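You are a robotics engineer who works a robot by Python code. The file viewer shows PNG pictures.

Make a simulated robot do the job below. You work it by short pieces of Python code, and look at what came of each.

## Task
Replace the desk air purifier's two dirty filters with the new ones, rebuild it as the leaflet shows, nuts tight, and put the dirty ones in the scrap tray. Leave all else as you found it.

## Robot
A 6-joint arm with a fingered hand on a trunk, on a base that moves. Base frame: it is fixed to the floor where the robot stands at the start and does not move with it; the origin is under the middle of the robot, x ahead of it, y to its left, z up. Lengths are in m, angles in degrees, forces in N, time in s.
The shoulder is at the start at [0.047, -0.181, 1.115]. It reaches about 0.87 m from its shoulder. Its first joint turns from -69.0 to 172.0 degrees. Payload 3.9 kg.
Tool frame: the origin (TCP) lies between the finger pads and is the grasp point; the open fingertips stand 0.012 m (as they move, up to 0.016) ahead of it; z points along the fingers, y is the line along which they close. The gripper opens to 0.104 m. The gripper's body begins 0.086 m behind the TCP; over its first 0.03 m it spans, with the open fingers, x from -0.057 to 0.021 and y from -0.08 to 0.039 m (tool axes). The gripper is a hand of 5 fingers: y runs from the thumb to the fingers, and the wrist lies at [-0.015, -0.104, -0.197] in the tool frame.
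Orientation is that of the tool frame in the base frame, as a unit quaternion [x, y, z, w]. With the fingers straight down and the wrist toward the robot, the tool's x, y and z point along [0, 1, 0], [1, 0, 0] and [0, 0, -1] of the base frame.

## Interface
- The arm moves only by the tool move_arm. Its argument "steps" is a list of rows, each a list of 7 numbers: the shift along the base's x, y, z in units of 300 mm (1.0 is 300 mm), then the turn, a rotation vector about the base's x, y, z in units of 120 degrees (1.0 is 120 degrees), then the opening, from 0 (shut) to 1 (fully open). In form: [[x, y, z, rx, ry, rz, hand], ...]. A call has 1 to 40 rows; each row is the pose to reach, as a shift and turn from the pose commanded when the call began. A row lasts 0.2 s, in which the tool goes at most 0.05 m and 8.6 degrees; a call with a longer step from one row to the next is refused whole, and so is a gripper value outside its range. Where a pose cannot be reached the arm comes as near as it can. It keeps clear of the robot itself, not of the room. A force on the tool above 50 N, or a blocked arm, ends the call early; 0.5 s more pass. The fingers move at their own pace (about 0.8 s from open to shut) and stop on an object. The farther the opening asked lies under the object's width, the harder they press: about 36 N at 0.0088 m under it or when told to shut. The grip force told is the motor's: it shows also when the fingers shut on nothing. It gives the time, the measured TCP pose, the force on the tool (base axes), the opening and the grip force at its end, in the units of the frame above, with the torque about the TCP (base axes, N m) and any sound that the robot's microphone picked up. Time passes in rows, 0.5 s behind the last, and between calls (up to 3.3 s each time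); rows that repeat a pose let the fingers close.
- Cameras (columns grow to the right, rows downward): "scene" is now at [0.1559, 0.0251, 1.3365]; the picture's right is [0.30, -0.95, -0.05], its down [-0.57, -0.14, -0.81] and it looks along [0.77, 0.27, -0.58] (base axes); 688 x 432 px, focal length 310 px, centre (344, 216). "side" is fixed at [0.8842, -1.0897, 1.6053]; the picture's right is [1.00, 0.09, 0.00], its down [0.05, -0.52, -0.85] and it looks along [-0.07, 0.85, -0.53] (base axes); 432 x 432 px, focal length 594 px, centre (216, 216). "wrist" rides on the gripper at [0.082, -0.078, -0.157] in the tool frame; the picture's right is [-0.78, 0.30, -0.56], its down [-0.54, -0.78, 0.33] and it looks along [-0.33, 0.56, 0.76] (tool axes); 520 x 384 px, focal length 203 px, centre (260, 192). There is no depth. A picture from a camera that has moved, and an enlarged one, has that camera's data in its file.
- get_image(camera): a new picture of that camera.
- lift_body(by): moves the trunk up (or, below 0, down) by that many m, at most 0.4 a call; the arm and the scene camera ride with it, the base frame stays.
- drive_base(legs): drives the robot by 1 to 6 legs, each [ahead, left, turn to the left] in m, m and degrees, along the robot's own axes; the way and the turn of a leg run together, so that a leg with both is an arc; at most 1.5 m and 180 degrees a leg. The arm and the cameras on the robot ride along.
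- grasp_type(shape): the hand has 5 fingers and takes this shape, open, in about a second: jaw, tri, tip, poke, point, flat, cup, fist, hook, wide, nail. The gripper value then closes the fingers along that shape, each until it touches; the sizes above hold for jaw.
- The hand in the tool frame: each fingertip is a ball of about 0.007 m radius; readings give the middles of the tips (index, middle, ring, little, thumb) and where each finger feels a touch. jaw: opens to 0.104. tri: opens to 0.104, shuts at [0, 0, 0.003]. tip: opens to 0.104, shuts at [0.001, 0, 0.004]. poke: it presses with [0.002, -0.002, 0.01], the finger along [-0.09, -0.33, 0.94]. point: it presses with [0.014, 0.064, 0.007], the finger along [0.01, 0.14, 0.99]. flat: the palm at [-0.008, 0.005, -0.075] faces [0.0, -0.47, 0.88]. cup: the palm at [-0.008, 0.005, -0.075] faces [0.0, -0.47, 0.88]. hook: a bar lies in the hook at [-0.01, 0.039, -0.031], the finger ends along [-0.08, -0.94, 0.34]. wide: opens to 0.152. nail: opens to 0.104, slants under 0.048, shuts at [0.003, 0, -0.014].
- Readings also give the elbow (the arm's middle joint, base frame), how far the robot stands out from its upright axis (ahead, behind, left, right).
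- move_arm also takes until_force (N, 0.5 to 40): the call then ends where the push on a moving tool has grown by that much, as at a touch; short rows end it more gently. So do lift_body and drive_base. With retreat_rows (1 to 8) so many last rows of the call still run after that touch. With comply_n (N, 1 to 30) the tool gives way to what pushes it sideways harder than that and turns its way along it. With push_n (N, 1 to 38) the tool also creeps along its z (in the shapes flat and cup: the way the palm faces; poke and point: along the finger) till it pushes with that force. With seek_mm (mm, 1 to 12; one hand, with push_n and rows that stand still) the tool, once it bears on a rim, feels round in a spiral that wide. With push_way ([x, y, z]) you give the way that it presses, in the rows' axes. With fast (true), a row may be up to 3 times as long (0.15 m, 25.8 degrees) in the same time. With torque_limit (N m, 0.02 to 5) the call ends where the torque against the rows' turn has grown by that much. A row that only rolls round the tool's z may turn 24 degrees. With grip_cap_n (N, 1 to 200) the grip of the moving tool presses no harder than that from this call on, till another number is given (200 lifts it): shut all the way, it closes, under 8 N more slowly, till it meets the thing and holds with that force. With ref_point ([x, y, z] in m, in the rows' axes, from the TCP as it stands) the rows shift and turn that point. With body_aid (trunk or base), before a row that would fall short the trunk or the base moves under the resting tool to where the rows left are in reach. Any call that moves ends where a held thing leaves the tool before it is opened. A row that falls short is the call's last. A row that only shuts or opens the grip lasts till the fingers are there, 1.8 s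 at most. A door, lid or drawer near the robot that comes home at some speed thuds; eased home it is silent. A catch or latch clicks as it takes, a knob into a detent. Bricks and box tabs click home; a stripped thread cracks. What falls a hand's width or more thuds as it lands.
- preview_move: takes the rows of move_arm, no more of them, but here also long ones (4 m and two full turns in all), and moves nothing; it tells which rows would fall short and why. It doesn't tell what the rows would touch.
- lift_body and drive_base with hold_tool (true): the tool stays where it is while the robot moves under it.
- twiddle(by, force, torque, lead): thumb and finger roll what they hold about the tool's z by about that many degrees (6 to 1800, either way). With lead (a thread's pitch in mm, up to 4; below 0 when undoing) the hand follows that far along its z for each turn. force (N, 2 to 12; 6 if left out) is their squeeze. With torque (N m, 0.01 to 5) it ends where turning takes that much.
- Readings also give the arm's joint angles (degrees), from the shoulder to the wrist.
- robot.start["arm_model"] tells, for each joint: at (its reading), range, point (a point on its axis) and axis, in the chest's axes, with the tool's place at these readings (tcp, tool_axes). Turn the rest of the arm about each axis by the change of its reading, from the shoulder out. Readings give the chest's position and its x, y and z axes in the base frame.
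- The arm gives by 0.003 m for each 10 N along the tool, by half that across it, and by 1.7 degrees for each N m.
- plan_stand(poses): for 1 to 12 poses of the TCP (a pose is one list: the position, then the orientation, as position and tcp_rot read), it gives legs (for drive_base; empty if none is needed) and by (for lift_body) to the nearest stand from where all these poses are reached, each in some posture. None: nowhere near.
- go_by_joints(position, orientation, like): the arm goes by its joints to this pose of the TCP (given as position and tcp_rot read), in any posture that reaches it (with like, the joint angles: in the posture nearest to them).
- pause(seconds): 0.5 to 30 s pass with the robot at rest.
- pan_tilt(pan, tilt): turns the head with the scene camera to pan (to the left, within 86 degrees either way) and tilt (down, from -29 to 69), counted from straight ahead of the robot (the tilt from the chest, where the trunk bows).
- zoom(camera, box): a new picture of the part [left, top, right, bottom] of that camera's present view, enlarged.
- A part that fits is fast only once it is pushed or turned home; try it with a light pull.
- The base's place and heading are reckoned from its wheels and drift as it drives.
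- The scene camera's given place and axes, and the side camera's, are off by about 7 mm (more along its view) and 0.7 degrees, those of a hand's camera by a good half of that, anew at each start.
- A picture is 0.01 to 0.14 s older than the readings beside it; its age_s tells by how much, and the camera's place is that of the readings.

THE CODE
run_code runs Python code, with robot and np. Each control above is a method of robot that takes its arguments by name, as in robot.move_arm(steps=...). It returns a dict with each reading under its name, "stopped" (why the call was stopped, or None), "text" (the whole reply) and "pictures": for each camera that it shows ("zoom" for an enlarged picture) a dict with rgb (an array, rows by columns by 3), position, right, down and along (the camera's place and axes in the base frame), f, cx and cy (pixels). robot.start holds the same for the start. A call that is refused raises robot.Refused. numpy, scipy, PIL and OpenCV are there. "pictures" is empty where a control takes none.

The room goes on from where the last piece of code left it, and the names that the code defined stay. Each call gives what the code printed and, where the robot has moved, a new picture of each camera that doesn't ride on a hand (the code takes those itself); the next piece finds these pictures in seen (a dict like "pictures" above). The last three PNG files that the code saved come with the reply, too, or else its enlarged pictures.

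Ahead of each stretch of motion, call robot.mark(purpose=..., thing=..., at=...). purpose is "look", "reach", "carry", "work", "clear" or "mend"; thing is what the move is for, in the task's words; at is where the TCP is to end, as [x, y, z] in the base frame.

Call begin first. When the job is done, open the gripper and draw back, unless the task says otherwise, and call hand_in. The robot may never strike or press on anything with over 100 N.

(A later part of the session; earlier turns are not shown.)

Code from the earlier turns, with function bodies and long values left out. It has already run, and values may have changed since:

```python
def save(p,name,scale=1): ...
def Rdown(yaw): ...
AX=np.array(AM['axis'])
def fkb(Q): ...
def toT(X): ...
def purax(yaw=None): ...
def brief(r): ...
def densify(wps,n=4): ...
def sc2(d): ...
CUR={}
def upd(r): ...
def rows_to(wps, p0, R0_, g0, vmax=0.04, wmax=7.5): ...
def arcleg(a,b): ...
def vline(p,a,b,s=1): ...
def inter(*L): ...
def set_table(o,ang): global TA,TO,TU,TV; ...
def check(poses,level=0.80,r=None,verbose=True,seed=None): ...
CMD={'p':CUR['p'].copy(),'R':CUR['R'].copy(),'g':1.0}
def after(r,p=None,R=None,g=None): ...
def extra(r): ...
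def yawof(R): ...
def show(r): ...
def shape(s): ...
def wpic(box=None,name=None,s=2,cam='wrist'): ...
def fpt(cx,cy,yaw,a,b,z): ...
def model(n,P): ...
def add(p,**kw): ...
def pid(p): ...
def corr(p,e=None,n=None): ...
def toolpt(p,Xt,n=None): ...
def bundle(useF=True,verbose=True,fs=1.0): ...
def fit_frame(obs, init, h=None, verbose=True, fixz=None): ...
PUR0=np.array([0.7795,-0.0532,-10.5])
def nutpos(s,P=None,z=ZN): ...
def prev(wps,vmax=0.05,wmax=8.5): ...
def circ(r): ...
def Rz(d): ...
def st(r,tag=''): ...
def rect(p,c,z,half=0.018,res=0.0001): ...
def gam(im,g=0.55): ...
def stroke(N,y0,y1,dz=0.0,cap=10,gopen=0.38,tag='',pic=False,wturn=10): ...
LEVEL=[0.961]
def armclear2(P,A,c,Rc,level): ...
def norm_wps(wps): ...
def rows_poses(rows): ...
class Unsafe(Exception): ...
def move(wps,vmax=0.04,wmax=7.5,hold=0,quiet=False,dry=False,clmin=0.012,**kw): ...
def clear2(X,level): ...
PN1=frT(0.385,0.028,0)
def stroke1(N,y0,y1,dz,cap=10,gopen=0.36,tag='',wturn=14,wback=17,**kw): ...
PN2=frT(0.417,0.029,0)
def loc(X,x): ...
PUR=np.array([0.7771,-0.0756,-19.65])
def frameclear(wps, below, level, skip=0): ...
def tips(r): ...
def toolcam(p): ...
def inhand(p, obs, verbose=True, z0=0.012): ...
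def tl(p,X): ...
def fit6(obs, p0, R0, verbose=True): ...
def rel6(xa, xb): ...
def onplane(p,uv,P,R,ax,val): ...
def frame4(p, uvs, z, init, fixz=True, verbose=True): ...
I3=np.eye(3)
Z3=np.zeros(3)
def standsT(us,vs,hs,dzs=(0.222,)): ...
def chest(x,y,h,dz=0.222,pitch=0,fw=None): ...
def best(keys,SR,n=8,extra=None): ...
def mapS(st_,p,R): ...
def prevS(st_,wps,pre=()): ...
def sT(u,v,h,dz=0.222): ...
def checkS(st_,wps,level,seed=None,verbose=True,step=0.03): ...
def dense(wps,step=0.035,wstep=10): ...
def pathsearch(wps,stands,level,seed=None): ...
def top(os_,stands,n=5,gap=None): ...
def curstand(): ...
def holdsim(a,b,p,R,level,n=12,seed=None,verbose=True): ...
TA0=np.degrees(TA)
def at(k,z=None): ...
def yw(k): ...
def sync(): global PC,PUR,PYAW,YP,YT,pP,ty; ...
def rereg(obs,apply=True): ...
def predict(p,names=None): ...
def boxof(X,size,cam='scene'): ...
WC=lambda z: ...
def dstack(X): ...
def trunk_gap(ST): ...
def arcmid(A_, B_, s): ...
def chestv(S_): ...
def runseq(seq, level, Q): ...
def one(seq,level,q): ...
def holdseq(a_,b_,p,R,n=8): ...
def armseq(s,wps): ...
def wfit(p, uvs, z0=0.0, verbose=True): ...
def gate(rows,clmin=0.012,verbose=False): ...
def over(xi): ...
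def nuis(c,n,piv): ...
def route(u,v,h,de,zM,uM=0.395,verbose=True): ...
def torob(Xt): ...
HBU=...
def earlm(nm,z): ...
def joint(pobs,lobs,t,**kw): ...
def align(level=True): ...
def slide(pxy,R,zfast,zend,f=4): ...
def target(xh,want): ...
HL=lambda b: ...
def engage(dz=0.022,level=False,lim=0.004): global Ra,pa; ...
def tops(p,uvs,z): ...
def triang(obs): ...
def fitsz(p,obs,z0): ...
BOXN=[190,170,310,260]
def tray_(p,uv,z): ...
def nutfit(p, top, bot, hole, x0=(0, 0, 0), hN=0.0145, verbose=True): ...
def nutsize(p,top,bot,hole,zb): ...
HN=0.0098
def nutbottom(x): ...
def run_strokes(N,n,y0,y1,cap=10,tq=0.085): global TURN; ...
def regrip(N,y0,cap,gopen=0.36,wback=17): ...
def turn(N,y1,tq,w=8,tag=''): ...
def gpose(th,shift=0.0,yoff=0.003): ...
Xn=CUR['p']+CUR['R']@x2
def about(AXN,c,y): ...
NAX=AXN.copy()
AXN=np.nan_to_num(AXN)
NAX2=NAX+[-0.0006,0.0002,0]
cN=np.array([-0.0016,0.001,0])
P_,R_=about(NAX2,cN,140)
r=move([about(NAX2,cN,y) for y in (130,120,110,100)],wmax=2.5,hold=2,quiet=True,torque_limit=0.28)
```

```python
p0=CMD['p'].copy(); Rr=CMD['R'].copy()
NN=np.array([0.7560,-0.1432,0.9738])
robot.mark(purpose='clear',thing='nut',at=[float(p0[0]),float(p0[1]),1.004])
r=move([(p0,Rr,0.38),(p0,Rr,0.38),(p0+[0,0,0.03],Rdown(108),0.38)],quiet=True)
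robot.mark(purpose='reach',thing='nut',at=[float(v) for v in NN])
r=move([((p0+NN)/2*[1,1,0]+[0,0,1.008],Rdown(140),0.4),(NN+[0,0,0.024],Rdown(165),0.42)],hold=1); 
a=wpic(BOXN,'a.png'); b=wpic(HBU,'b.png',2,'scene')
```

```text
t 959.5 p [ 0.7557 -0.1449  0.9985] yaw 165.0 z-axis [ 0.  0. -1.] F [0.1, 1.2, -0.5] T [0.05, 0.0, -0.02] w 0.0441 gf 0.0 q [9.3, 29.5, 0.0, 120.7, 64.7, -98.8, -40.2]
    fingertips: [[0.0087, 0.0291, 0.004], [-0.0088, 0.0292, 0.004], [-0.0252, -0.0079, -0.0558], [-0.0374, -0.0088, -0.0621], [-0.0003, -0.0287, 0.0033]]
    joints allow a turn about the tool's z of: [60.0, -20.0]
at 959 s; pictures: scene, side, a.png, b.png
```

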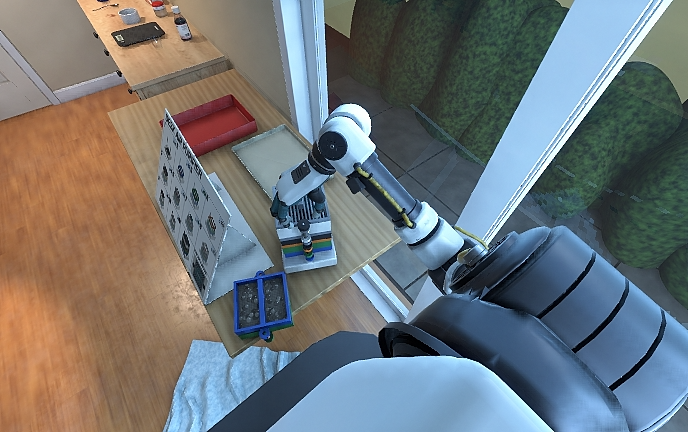

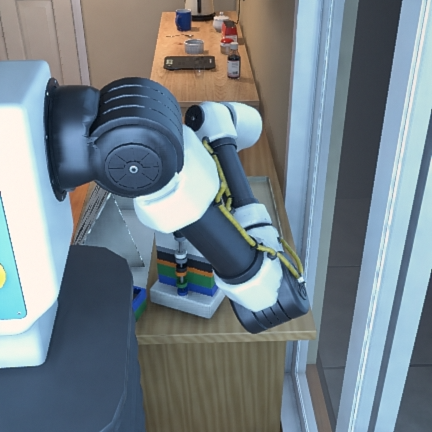

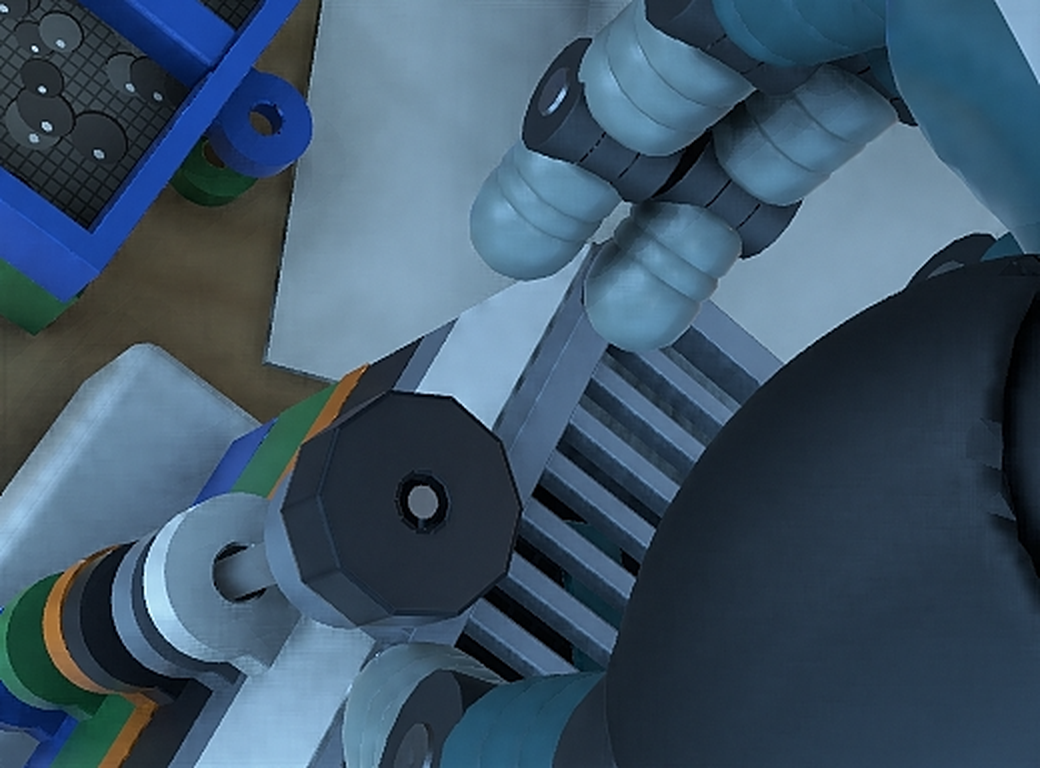

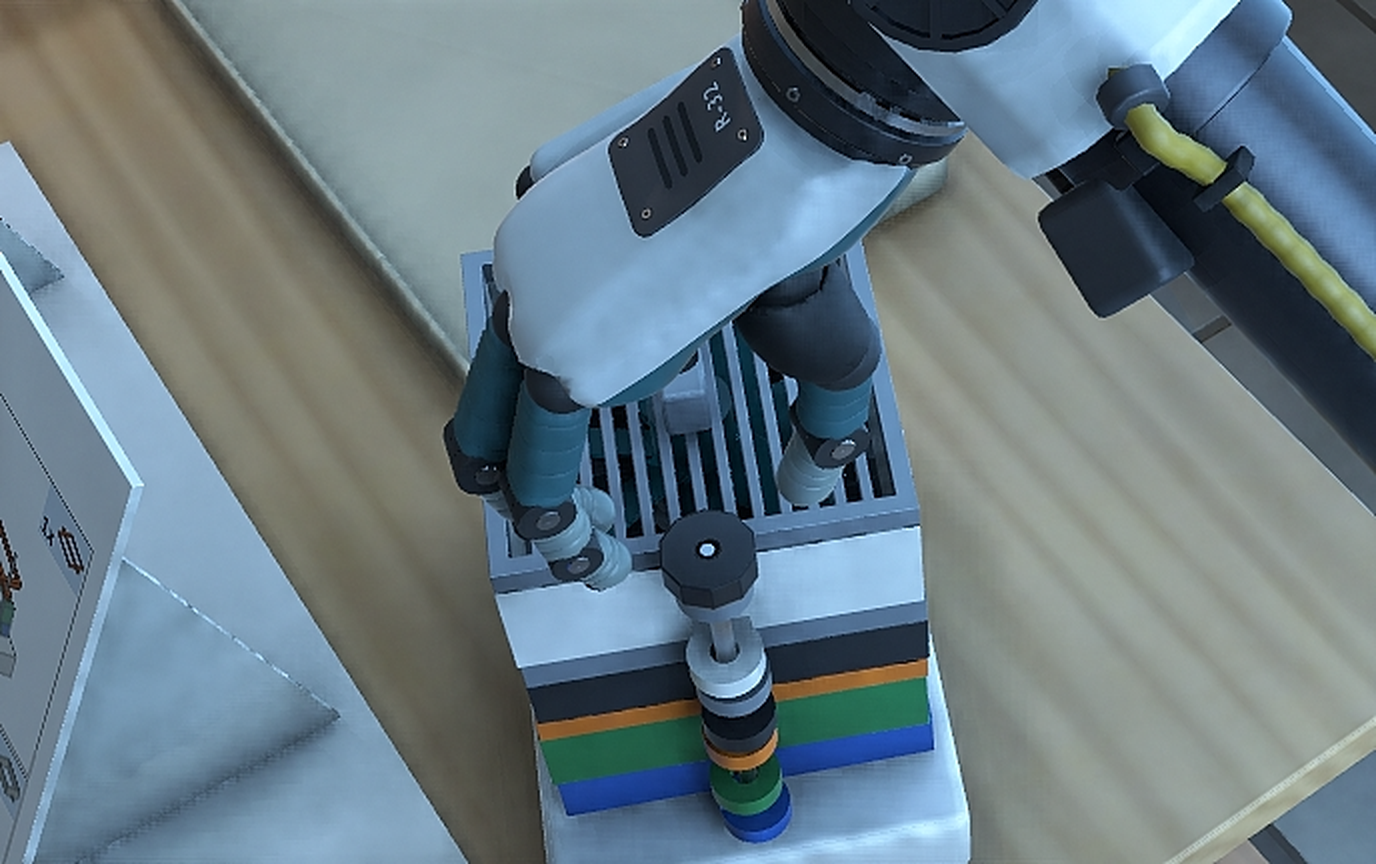

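```python
zt=CUR['p'][2]-0.9750
xf=nutfit(a,{0:(390,392),1:(451,396),2:(500,440),3:(523,508),4:(509,574),5:(461,613),6:(394,613),7:(339,567),8:(317,495),9:(335,428)},{8:(282,509),7:(302,579)},(423,501),x0=(0,0,zt),hN=HN)
x2=tray_(a,(423,501),zt); Xn=CUR['p']+CUR['R']@x2; print(x2,Xn,CMD['p']-CUR['p'])
sp=np.degrees(xf[5])%36; Y0=165+((0-sp+18)%36-18); print(sp,Y0)
NAXn=np.r_[Xn[:2]+(CMD['p']-CUR['p'])[:2]*0.8,0.9733]; cN=np.array([-0.0012,0.0008,0])
P_,R_=about(NAXn,cN,Y0)
r=move([(P_+[0,0,0.008],R_,0.38),(P_,R_,0.36)],vmax=0.012,hold=1,quiet=True); tips(r)
robot.mark(purpose='work',thing='nut',at=[float(v) for v in P_])
r=move([(P_,R_,0.0)],hold=4,grip_cap_n=28,quiet=True); st(r,'grip'); tips(r)
s0=wpic([235,210,265,240],'a.png',2)
```

```text
nut mm [ 0.1 -0.2 22.7] tilt [-0.3 -0.5] spin 11 h 0.0097 rms 1.1
[-0.0001  0.0001  0.0235] [ 0.7557 -0.1448  0.975 ] [ 0.0003  0.0017 -0.0007]
10.998276920733659 154.00172307926636
   tips [[0.0088, 0.0259, 0.0041], [-0.0086, 0.0257, 0.0039], [-0.0252, -0.0067, -0.0548], [0.0004, -0.0259, 0.0025]] [] F [-0.2, -0.3, 0.5] w 0.0363 gf 0.1 p [ 0.7554 -0.1437  0.9741]
grip t 963 p [ 0.7556 -0.1437  0.9739] yaw 154 c [-0.0006  0.001 ] R 0.0164 nut [ 0.7549 -0.1427] F [-0.52, 0.62, -0.08] Tz -0.04 w 0.0164 gf 28.1  []
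   tips [[0.0087, 0.0146, 0.0036], [-0.0091, 0.0151, 0.003], [-0.0248, -0.0059, -0.0644], [-0.0001, -0.0154, 0.0018]] ['touch: [[0.0042, 0.0122, 0.0028], [-0.0071, 0.0127, 0.003], -, -, [-0.0004, -0.012, 0.0034]]'] F [-0.52, 0.62, -0.08] w 0.0164 gf 28.1 p [ 0.7556 -0.1437  0.9739]
at 963 s; pictures: scene, side, a.png
```

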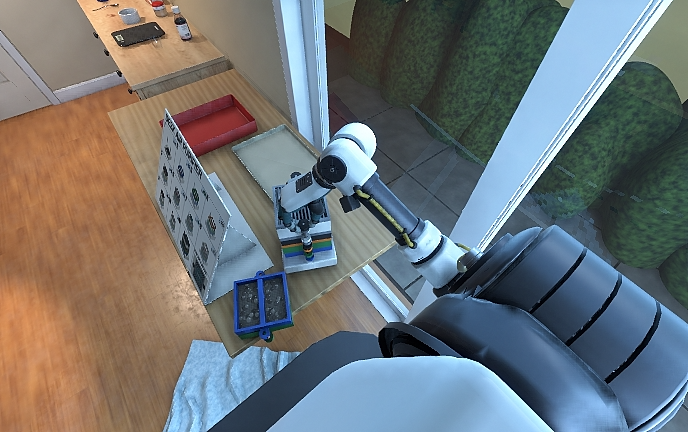

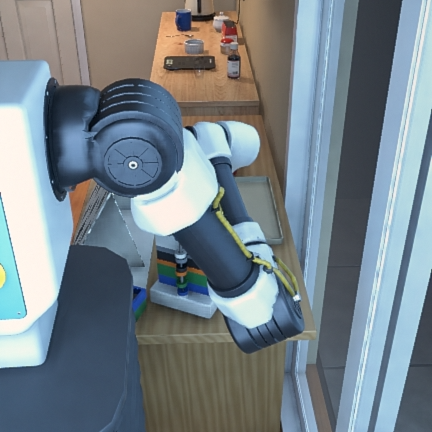

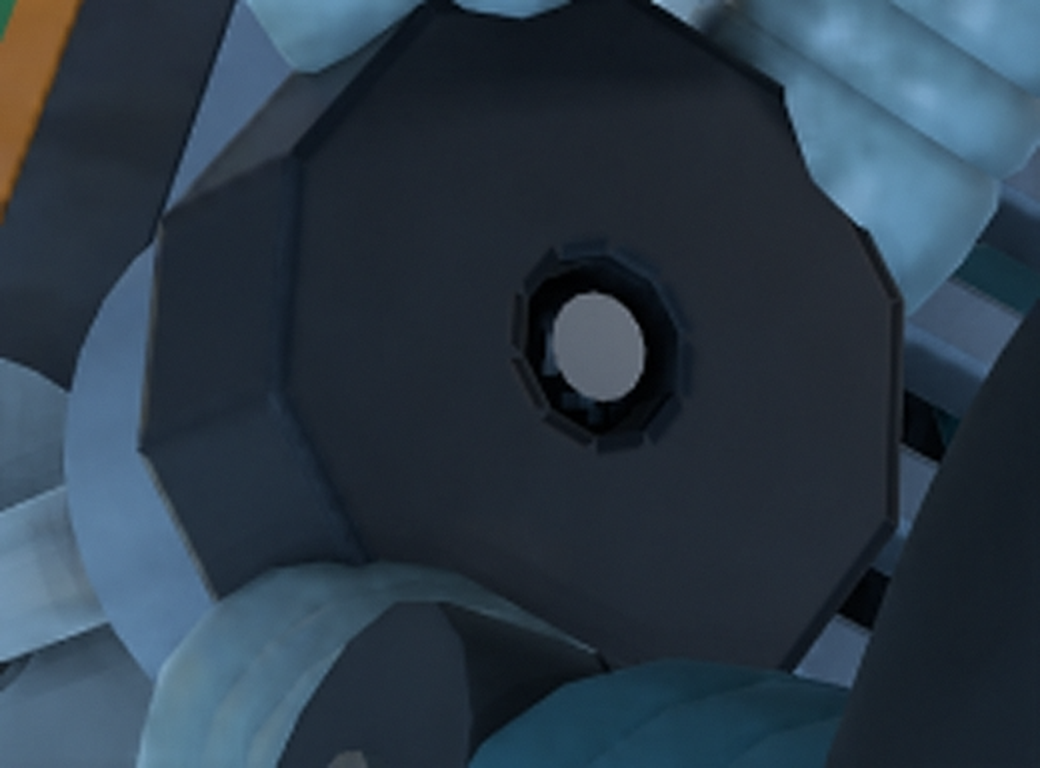

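```python
r=move([about(NAXn,cN,y) for y in (Y0-10,Y0-20,Y0-30)],wmax=2.5,hold=2,quiet=True,torque_limit=0.30); st(r,'tighten'); tips(r); print([l for l in extra(r) if 'sound' in l or 'crack' in l])
s1=wpic([235,210,265,240],'c.png',2); b=wpic(HBU,'b.png',2,'scene')
```

```text
tighten t 967 p [ 0.7569 -0.1441  0.9732] yaw 124 c [ 0.0026 -0.0002] R 0.0174 nut [ 0.7548 -0.1457] F [3.44, 4.52, 0.14] Tz 0.22 w 0.0147 gf 28.5  []
   tips [[0.0101, 0.0155, 0.0041], [-0.0056, 0.0151, 0.0043], [-0.0248, -0.0047, -0.066], [0.0015, -0.0175, 0.0036]] ['touch: [[0.0085, 0.0112, 0.0047], [-0.0046, 0.0125, 0.0045], -, -, [0.003, -0.0144, 0.0034]]'] F [3.44, 4.52, 0.14] w 0.0147 gf 28.5 p [ 0.7569 -0.1441  0.9732]
[]
at 967 s; pictures: scene, side, c.png, b.png
```

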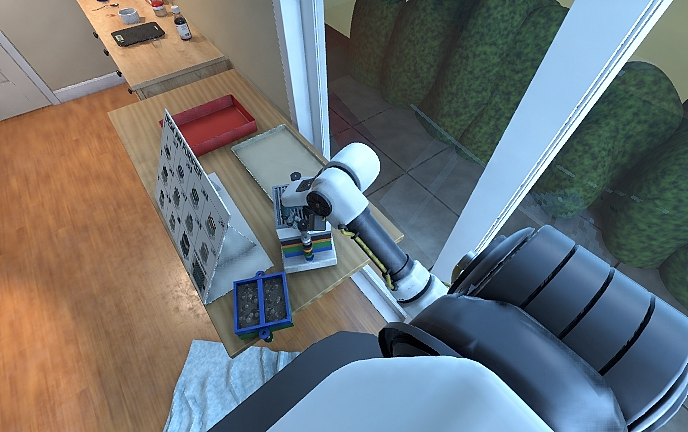

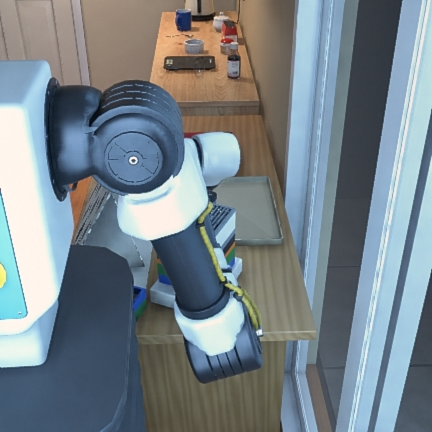

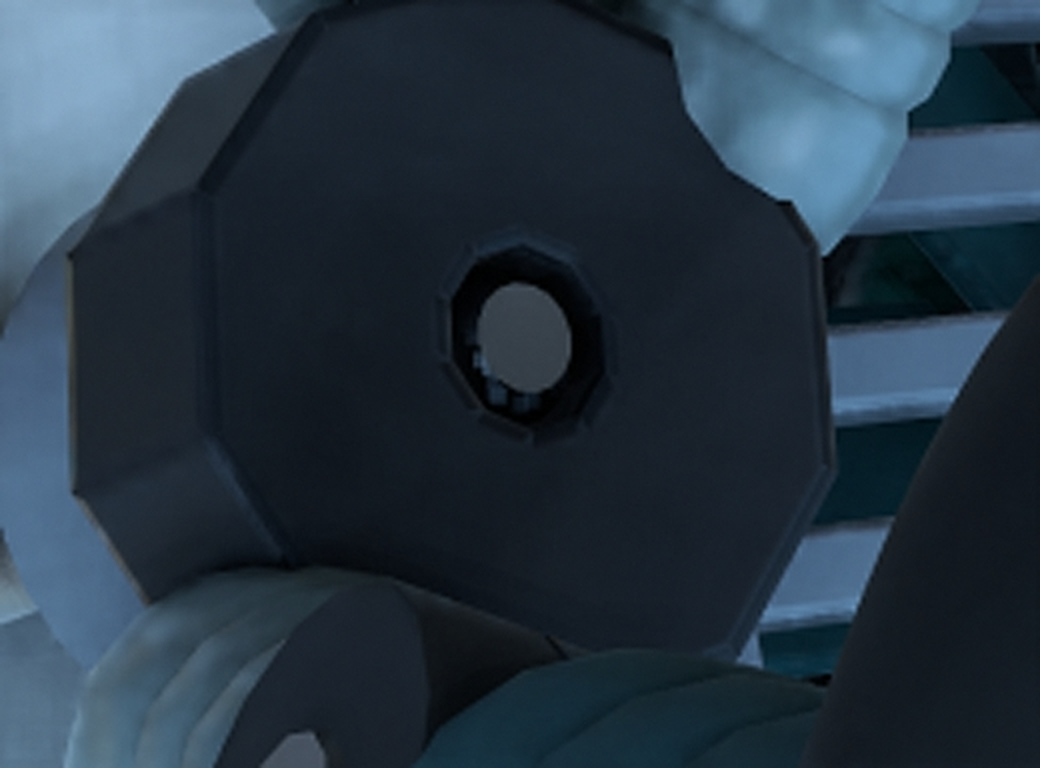

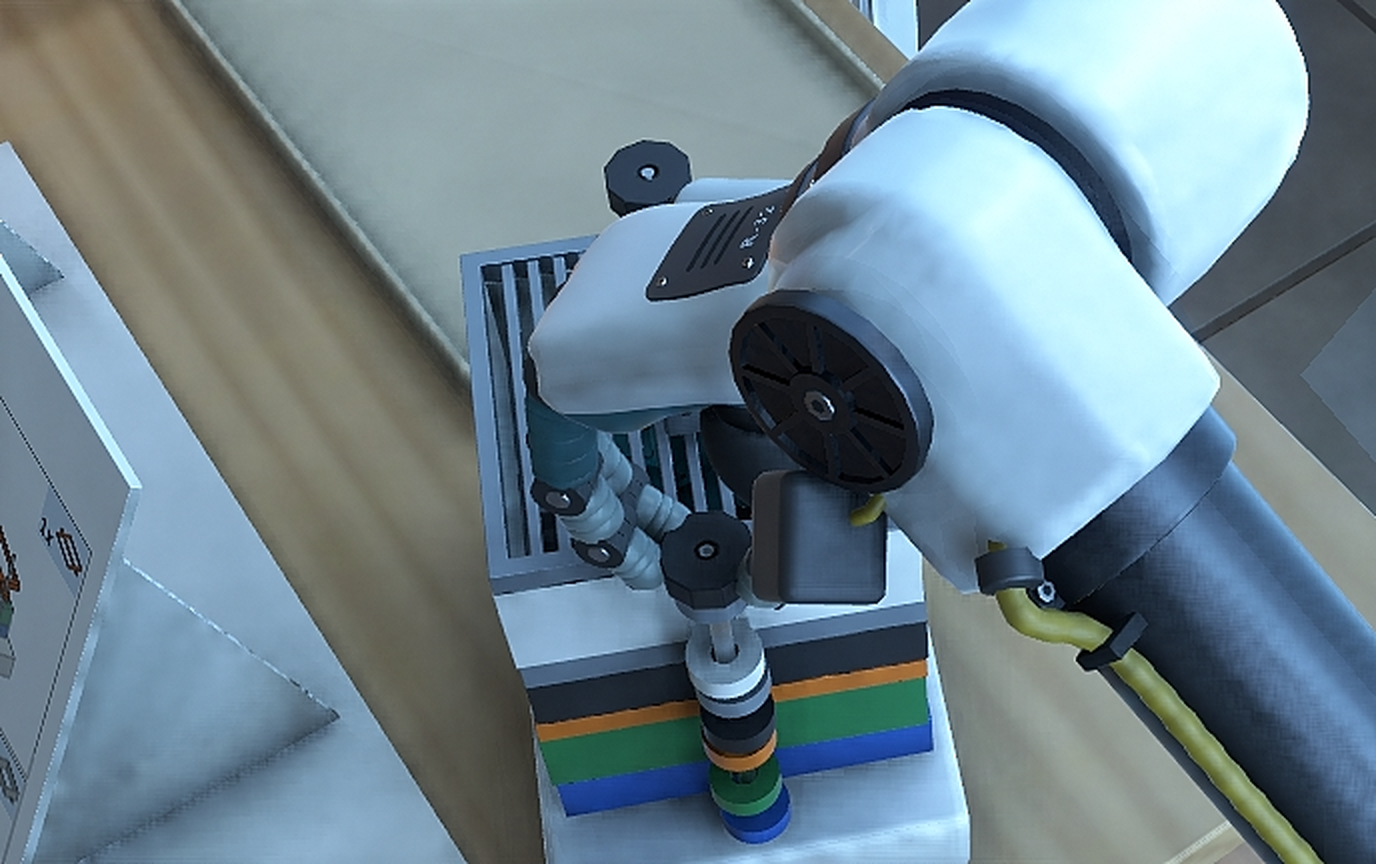

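```python
Pc=CMD['p']+[0.0010,0.0013,0]; c2=np.array([0.0012,0.0005,0]); AX2=Pc+CMD['R']@c2
r=move([about(AX2,c2,y) for y in (Y0-32,Y0-43,Y0-54)],wmax=2.5,hold=2,quiet=True,torque_limit=0.12,grip_cap_n=33); st(r,'tighten'); tips(r); print([l for l in extra(r) if 'sound' in l or 'crack' in l])
s2=wpic([235,210,265,240],'c.png',2); b=wpic(HBU,'b.png',2,'scene')
```

```text
tighten t 970 p [ 0.7582 -0.147   0.9752] yaw 100 c [0.0028 0.0067] R 0.0149 nut [ 0.7542 -0.1409] F [2.25, -0.37, 0.21] Tz -0.02 w 0.012 gf 32.7  []
   tips [[0.0114, 0.0189, 0.0048], [-0.0106, 0.0002, -0.0031], [-0.0248, -0.0047, -0.066], [0.0019, -0.0082, 0.0006]] ['touch: [[0.0111, 0.0182, 0.0051], -, -, -, [0.0025, -0.0062, 0.0004]]'] F [2.25, -0.37, 0.21] w 0.012 gf 32.7 p [ 0.7582 -0.147   0.9752]
[]
at 971 s; pictures: scene, side, c.png, b.png
```

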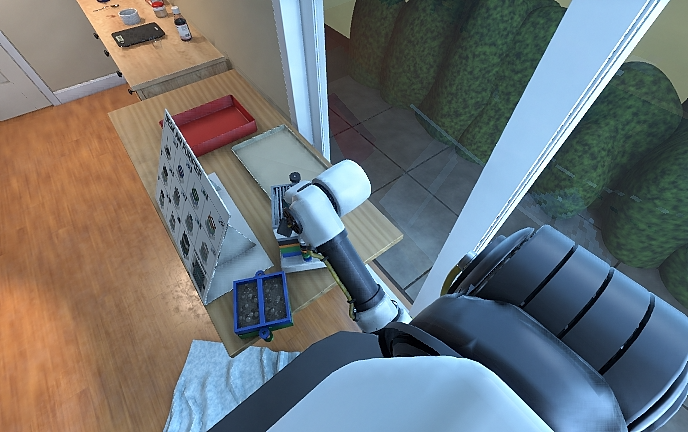

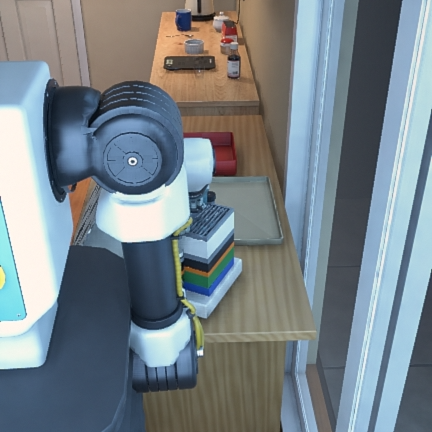

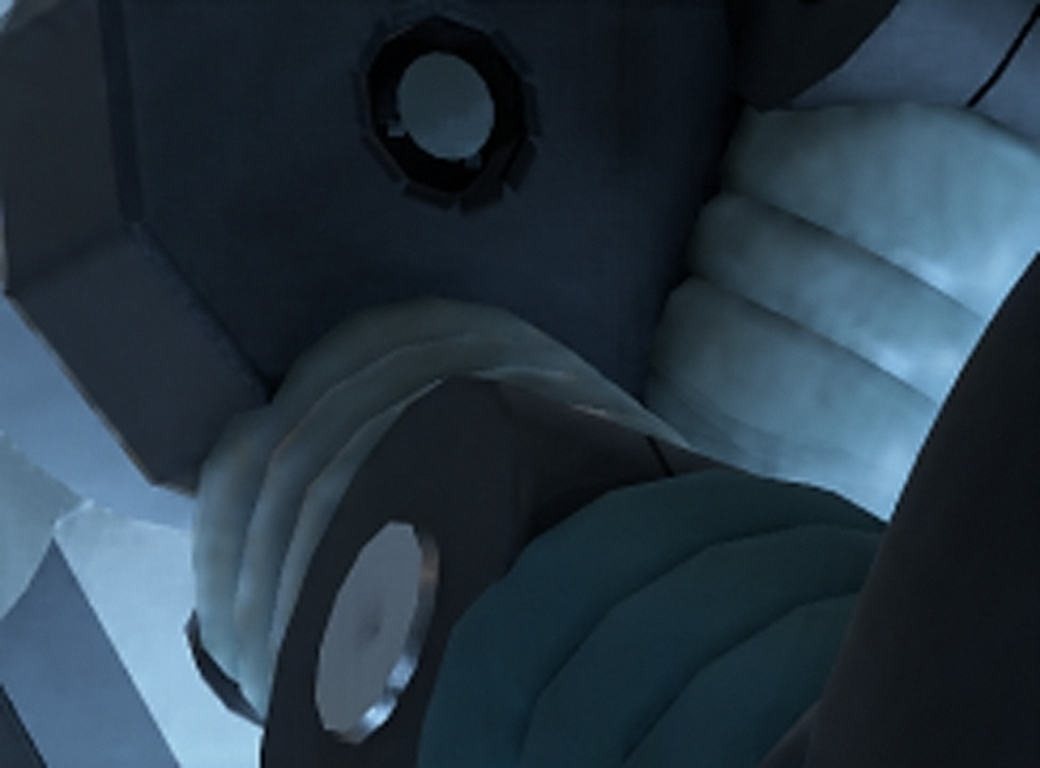

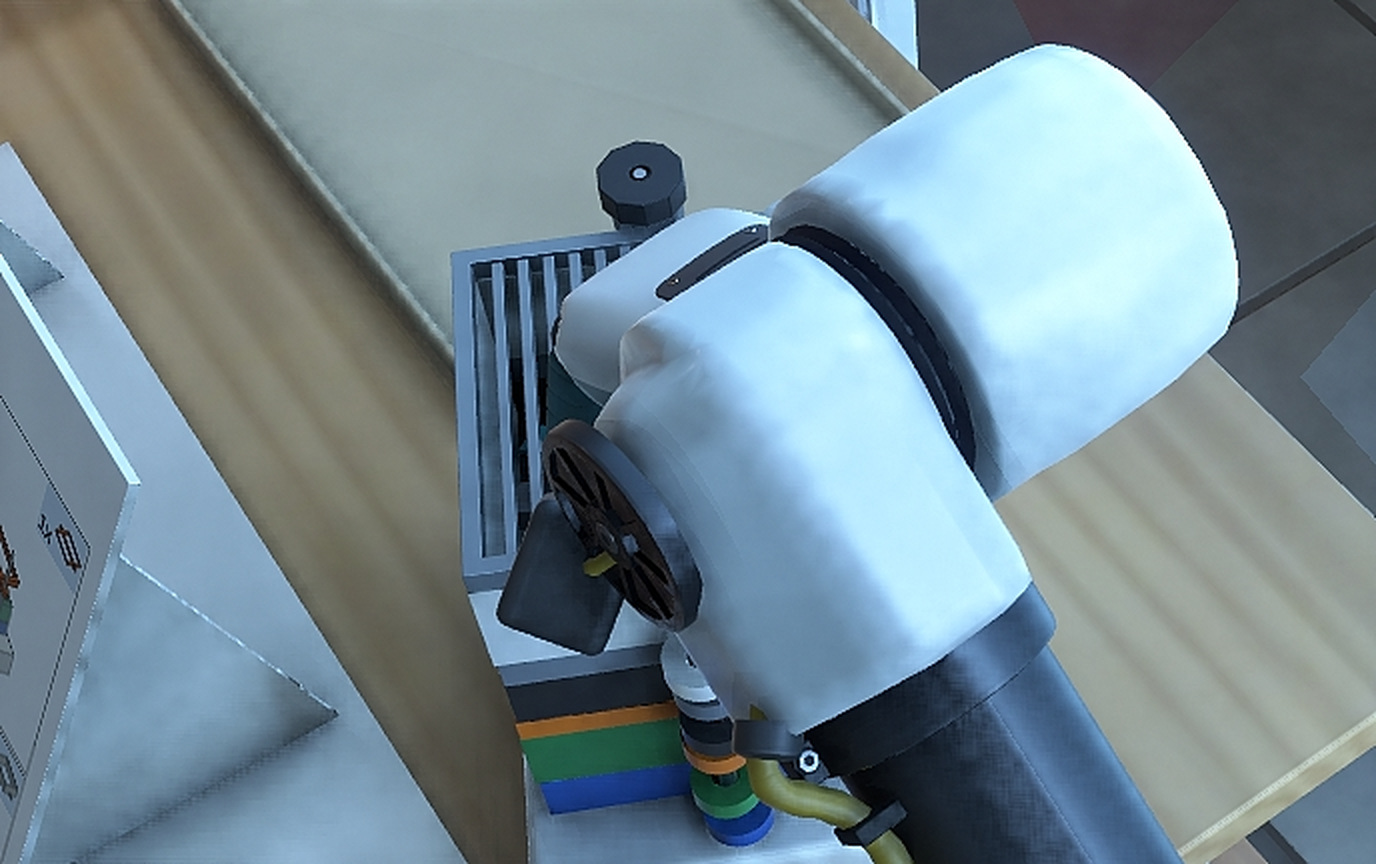

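```python
p0=CMD['p'].copy(); Rr=CMD['R'].copy()
robot.mark(purpose='clear',thing='nut',at=[float(p0[0]),float(p0[1]),1.005])
r=move([(p0,Rr,0.16),(p0,Rr,0.3),(p0,Rr,0.48)],grip_cap_n=6,hold=1,quiet=True); tips(r); print(extra(r))
a=wpic(BOXN,'a.png'); b=wpic(HBU,'b.png',2,'scene'); c=wpic([140,180,260,330],'c.png',2,'side')
```

```text
tips [[0.0091, 0.0324, 0.0049], [-0.0099, 0.0321, 0.0046], [-0.0252, -0.0069, -0.0551], [-0.0001, -0.0329, 0.0022]] [] F [-1.57, -0.55, 7.9] w 0.0503 gf 0.1 p [ 0.7579 -0.1455  0.9747]
['mean force: [-1.57, -0.55, 7.9]', 'fingertips: [[0.0091, 0.0324, 0.0049], [-0.0099, 0.0321, 0.0046], [-0.0252, -0.0069, -0.0551], [-0.0372, -0.0076, -0.0618], [-0.0001, -0.0329, 0.0022]]', "joints allow a turn about the tool's z of: [0.0, -90.0]"]
at 973 s; pictures: scene, side, a.png, b.png, c.png
```

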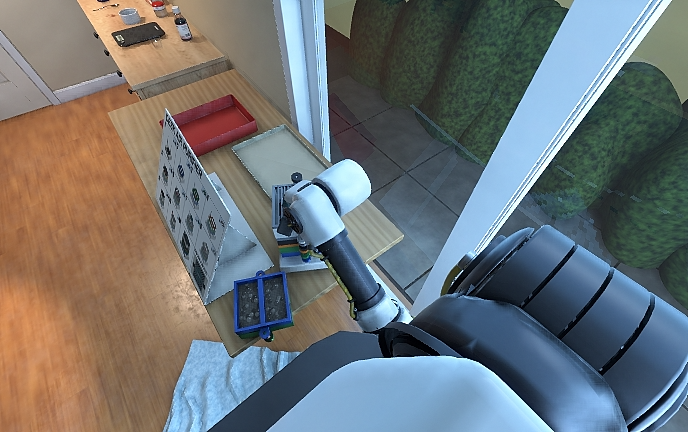

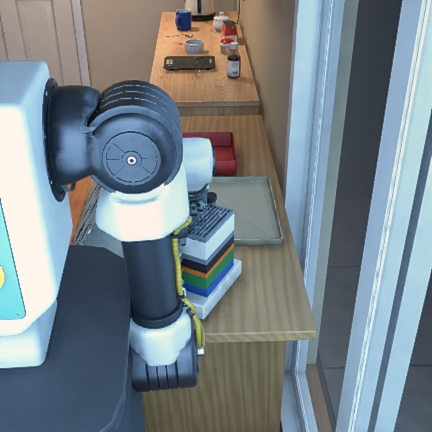

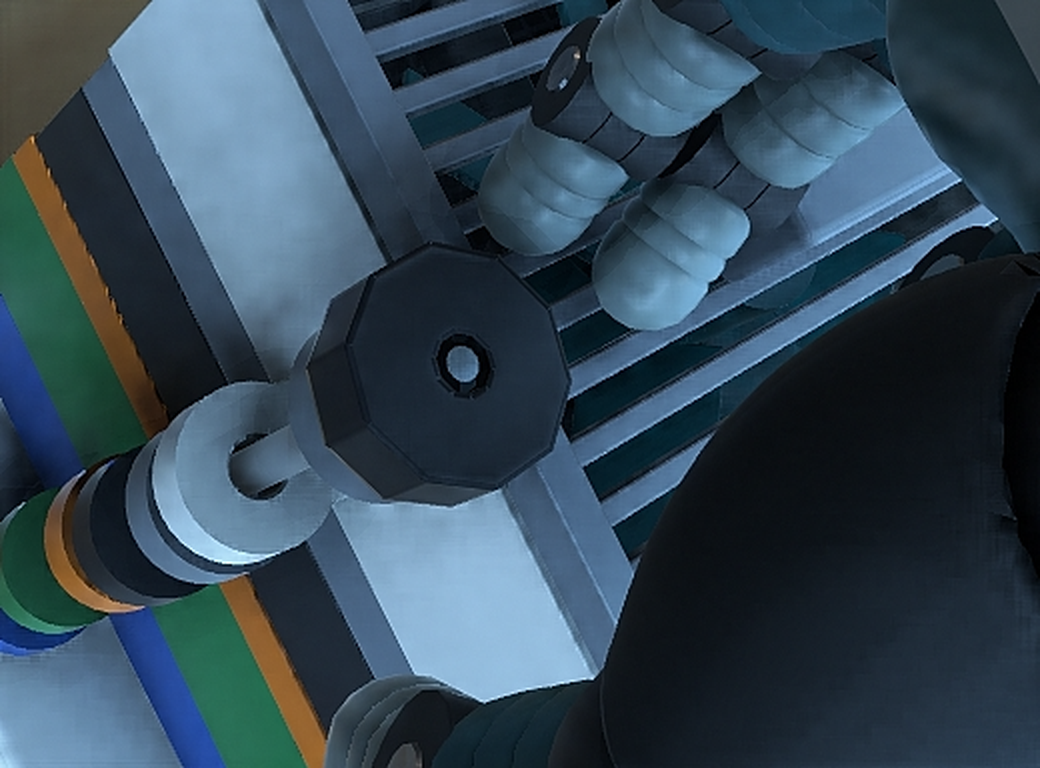

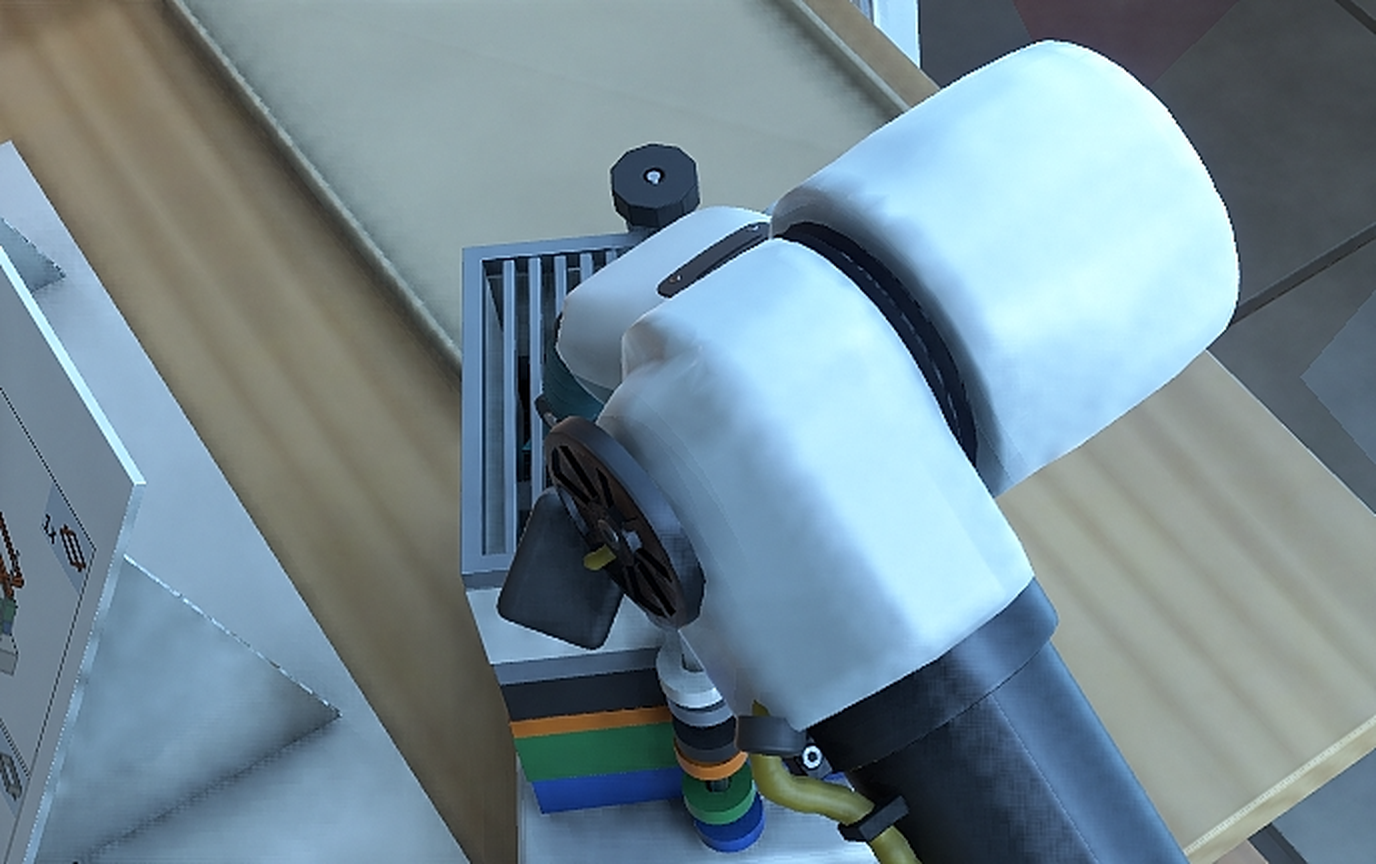

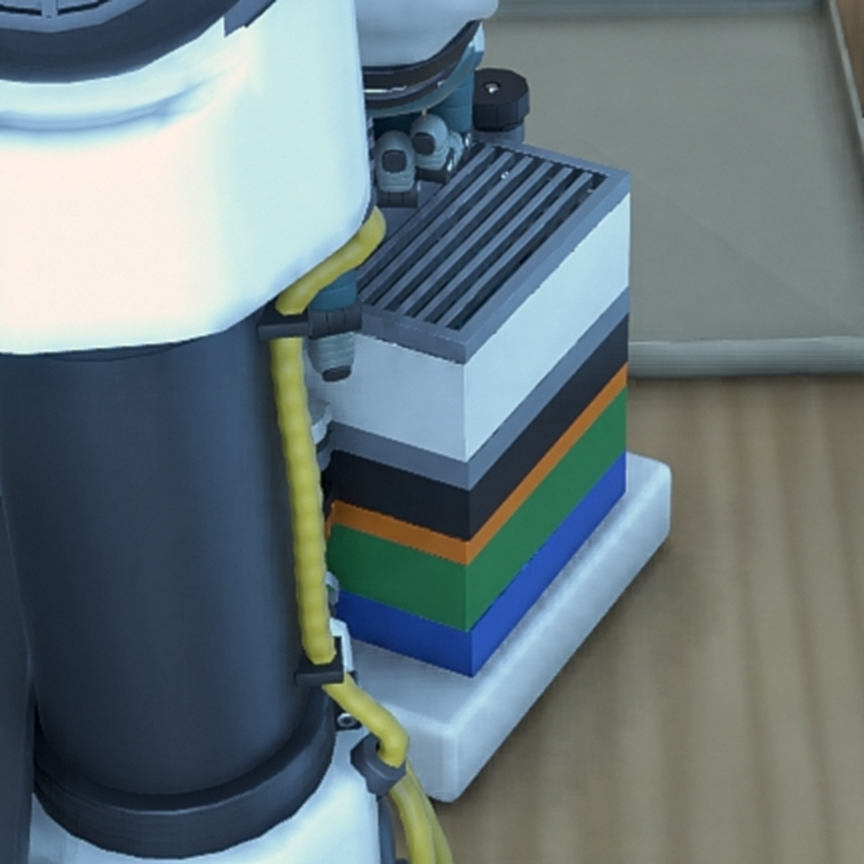

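```python
r=move([(p0+[0,0,0.012],Rr,0.48),(p0+[0.002,0.012,0.034],Rdown(103),0.48)],vmax=0.012,hold=1,dry=True)
r=move([(p0+[0,0,0.012],Rr,0.48),(p0+[0.0,0.012,0.034],Rdown(103),0.48)],vmax=0.012,hold=1,quiet=True); tips(r)
a=wpic(None,'a.png'); b=wpic(HBU,'b.png',2,'scene'); c=wpic([120,150,300,330],'c.png',2,'side')
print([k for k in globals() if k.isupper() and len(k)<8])
print(PUR)
```

```text
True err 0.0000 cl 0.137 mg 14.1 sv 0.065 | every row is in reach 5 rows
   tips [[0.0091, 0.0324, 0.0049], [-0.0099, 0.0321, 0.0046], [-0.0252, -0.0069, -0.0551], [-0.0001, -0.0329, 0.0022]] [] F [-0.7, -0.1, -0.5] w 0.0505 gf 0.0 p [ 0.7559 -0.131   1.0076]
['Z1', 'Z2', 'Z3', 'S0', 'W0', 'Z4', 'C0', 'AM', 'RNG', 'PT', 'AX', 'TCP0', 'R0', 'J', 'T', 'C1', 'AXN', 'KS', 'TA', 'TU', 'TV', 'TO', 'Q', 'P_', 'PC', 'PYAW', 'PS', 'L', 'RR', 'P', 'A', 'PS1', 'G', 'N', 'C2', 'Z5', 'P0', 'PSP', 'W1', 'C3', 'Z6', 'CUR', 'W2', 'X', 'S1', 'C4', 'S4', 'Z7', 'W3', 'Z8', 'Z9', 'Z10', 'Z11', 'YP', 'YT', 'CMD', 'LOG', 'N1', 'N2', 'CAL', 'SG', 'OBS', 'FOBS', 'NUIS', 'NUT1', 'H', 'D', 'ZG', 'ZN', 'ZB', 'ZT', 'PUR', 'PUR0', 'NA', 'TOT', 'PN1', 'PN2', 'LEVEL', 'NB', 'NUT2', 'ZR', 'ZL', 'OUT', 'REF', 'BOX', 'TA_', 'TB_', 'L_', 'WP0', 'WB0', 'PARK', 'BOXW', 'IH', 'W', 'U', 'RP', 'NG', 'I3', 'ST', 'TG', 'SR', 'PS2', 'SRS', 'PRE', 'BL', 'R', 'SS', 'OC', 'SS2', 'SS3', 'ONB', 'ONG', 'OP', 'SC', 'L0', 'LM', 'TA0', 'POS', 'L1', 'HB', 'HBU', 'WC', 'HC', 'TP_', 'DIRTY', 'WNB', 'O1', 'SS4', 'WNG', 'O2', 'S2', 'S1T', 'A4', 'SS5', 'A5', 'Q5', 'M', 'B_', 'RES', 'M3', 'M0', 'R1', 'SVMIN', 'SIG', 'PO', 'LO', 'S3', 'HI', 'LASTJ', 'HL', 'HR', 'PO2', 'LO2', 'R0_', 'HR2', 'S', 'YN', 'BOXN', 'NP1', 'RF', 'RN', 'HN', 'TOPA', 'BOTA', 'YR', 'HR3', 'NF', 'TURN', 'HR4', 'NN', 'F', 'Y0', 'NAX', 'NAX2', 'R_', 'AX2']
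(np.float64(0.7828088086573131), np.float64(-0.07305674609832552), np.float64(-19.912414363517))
at 974 s; pictures: scene, side, a.png, b.png, c.png
```

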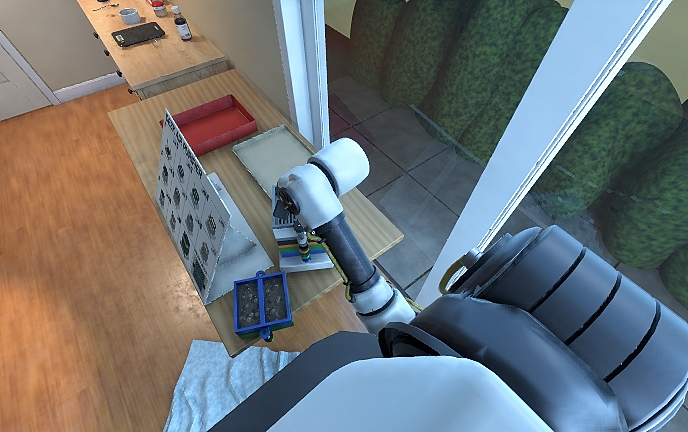

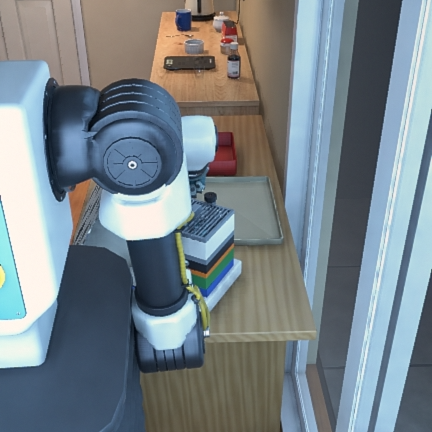

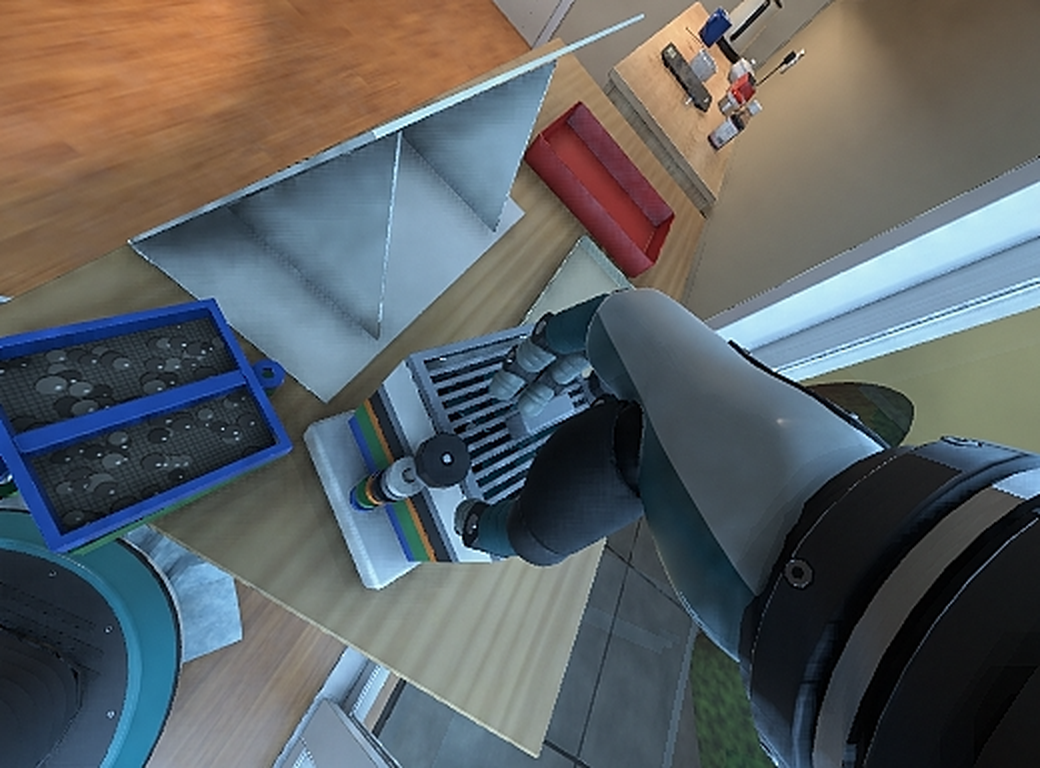

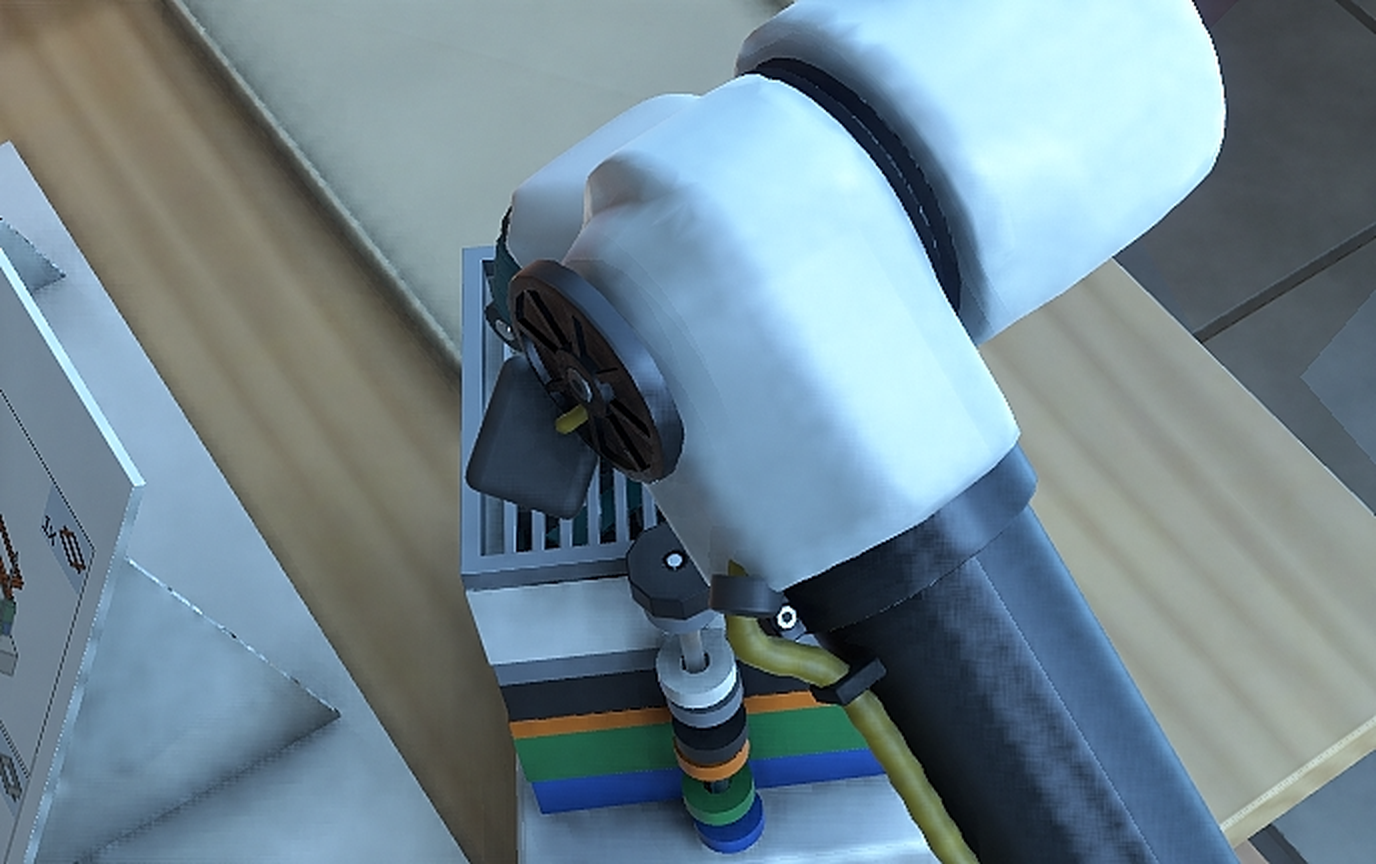

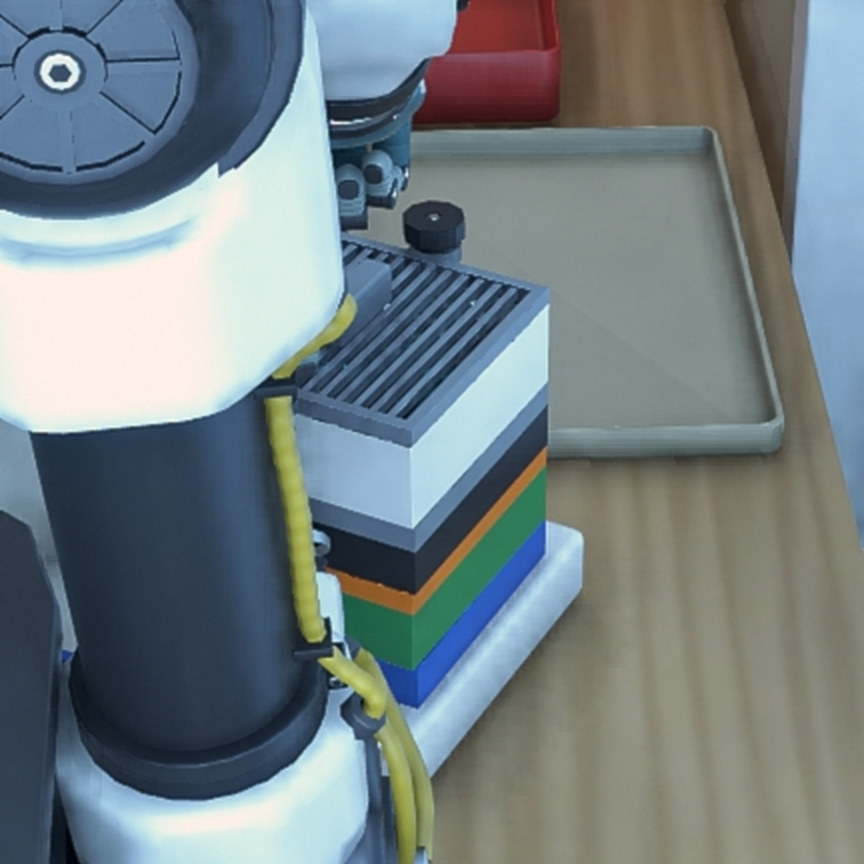

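```python
n_=toT(onplane(b,(675,560),Z3,I3,2,0.975)); f_=toT(onplane(b,(655,177),Z3,I3,2,0.975)); m_=(n_+f_)/2
print('now mid',m_.round(4),'heading',np.degrees(np.arctan2(*(f_-n_)[1::-1]))-90,np.linalg.norm(f_-n_))
print('PUR0',PUR0,'PUR',PUR,'TA0',TA0,'N1',PN1,PN2)
C=robot.start['pictures']['side']; save(C,'a.png',2); save(seen['side'],'b.png',2)
```

```text
now mid [0.2998 0.1462 0.975 ] heading -29.962423564109294 0.14506166524445516
PUR0 [  0.7795  -0.0532 -10.5   ] PUR (np.float64(0.7828088086573131), np.float64(-0.07305674609832552), np.float64(-19.912414363517)) TA0 3.6 N1 [ 0.8658 -0.1919  0.    ] [ 0.8977 -0.1889  0.    ]
at 974 s; pictures: a.png, b.png
```

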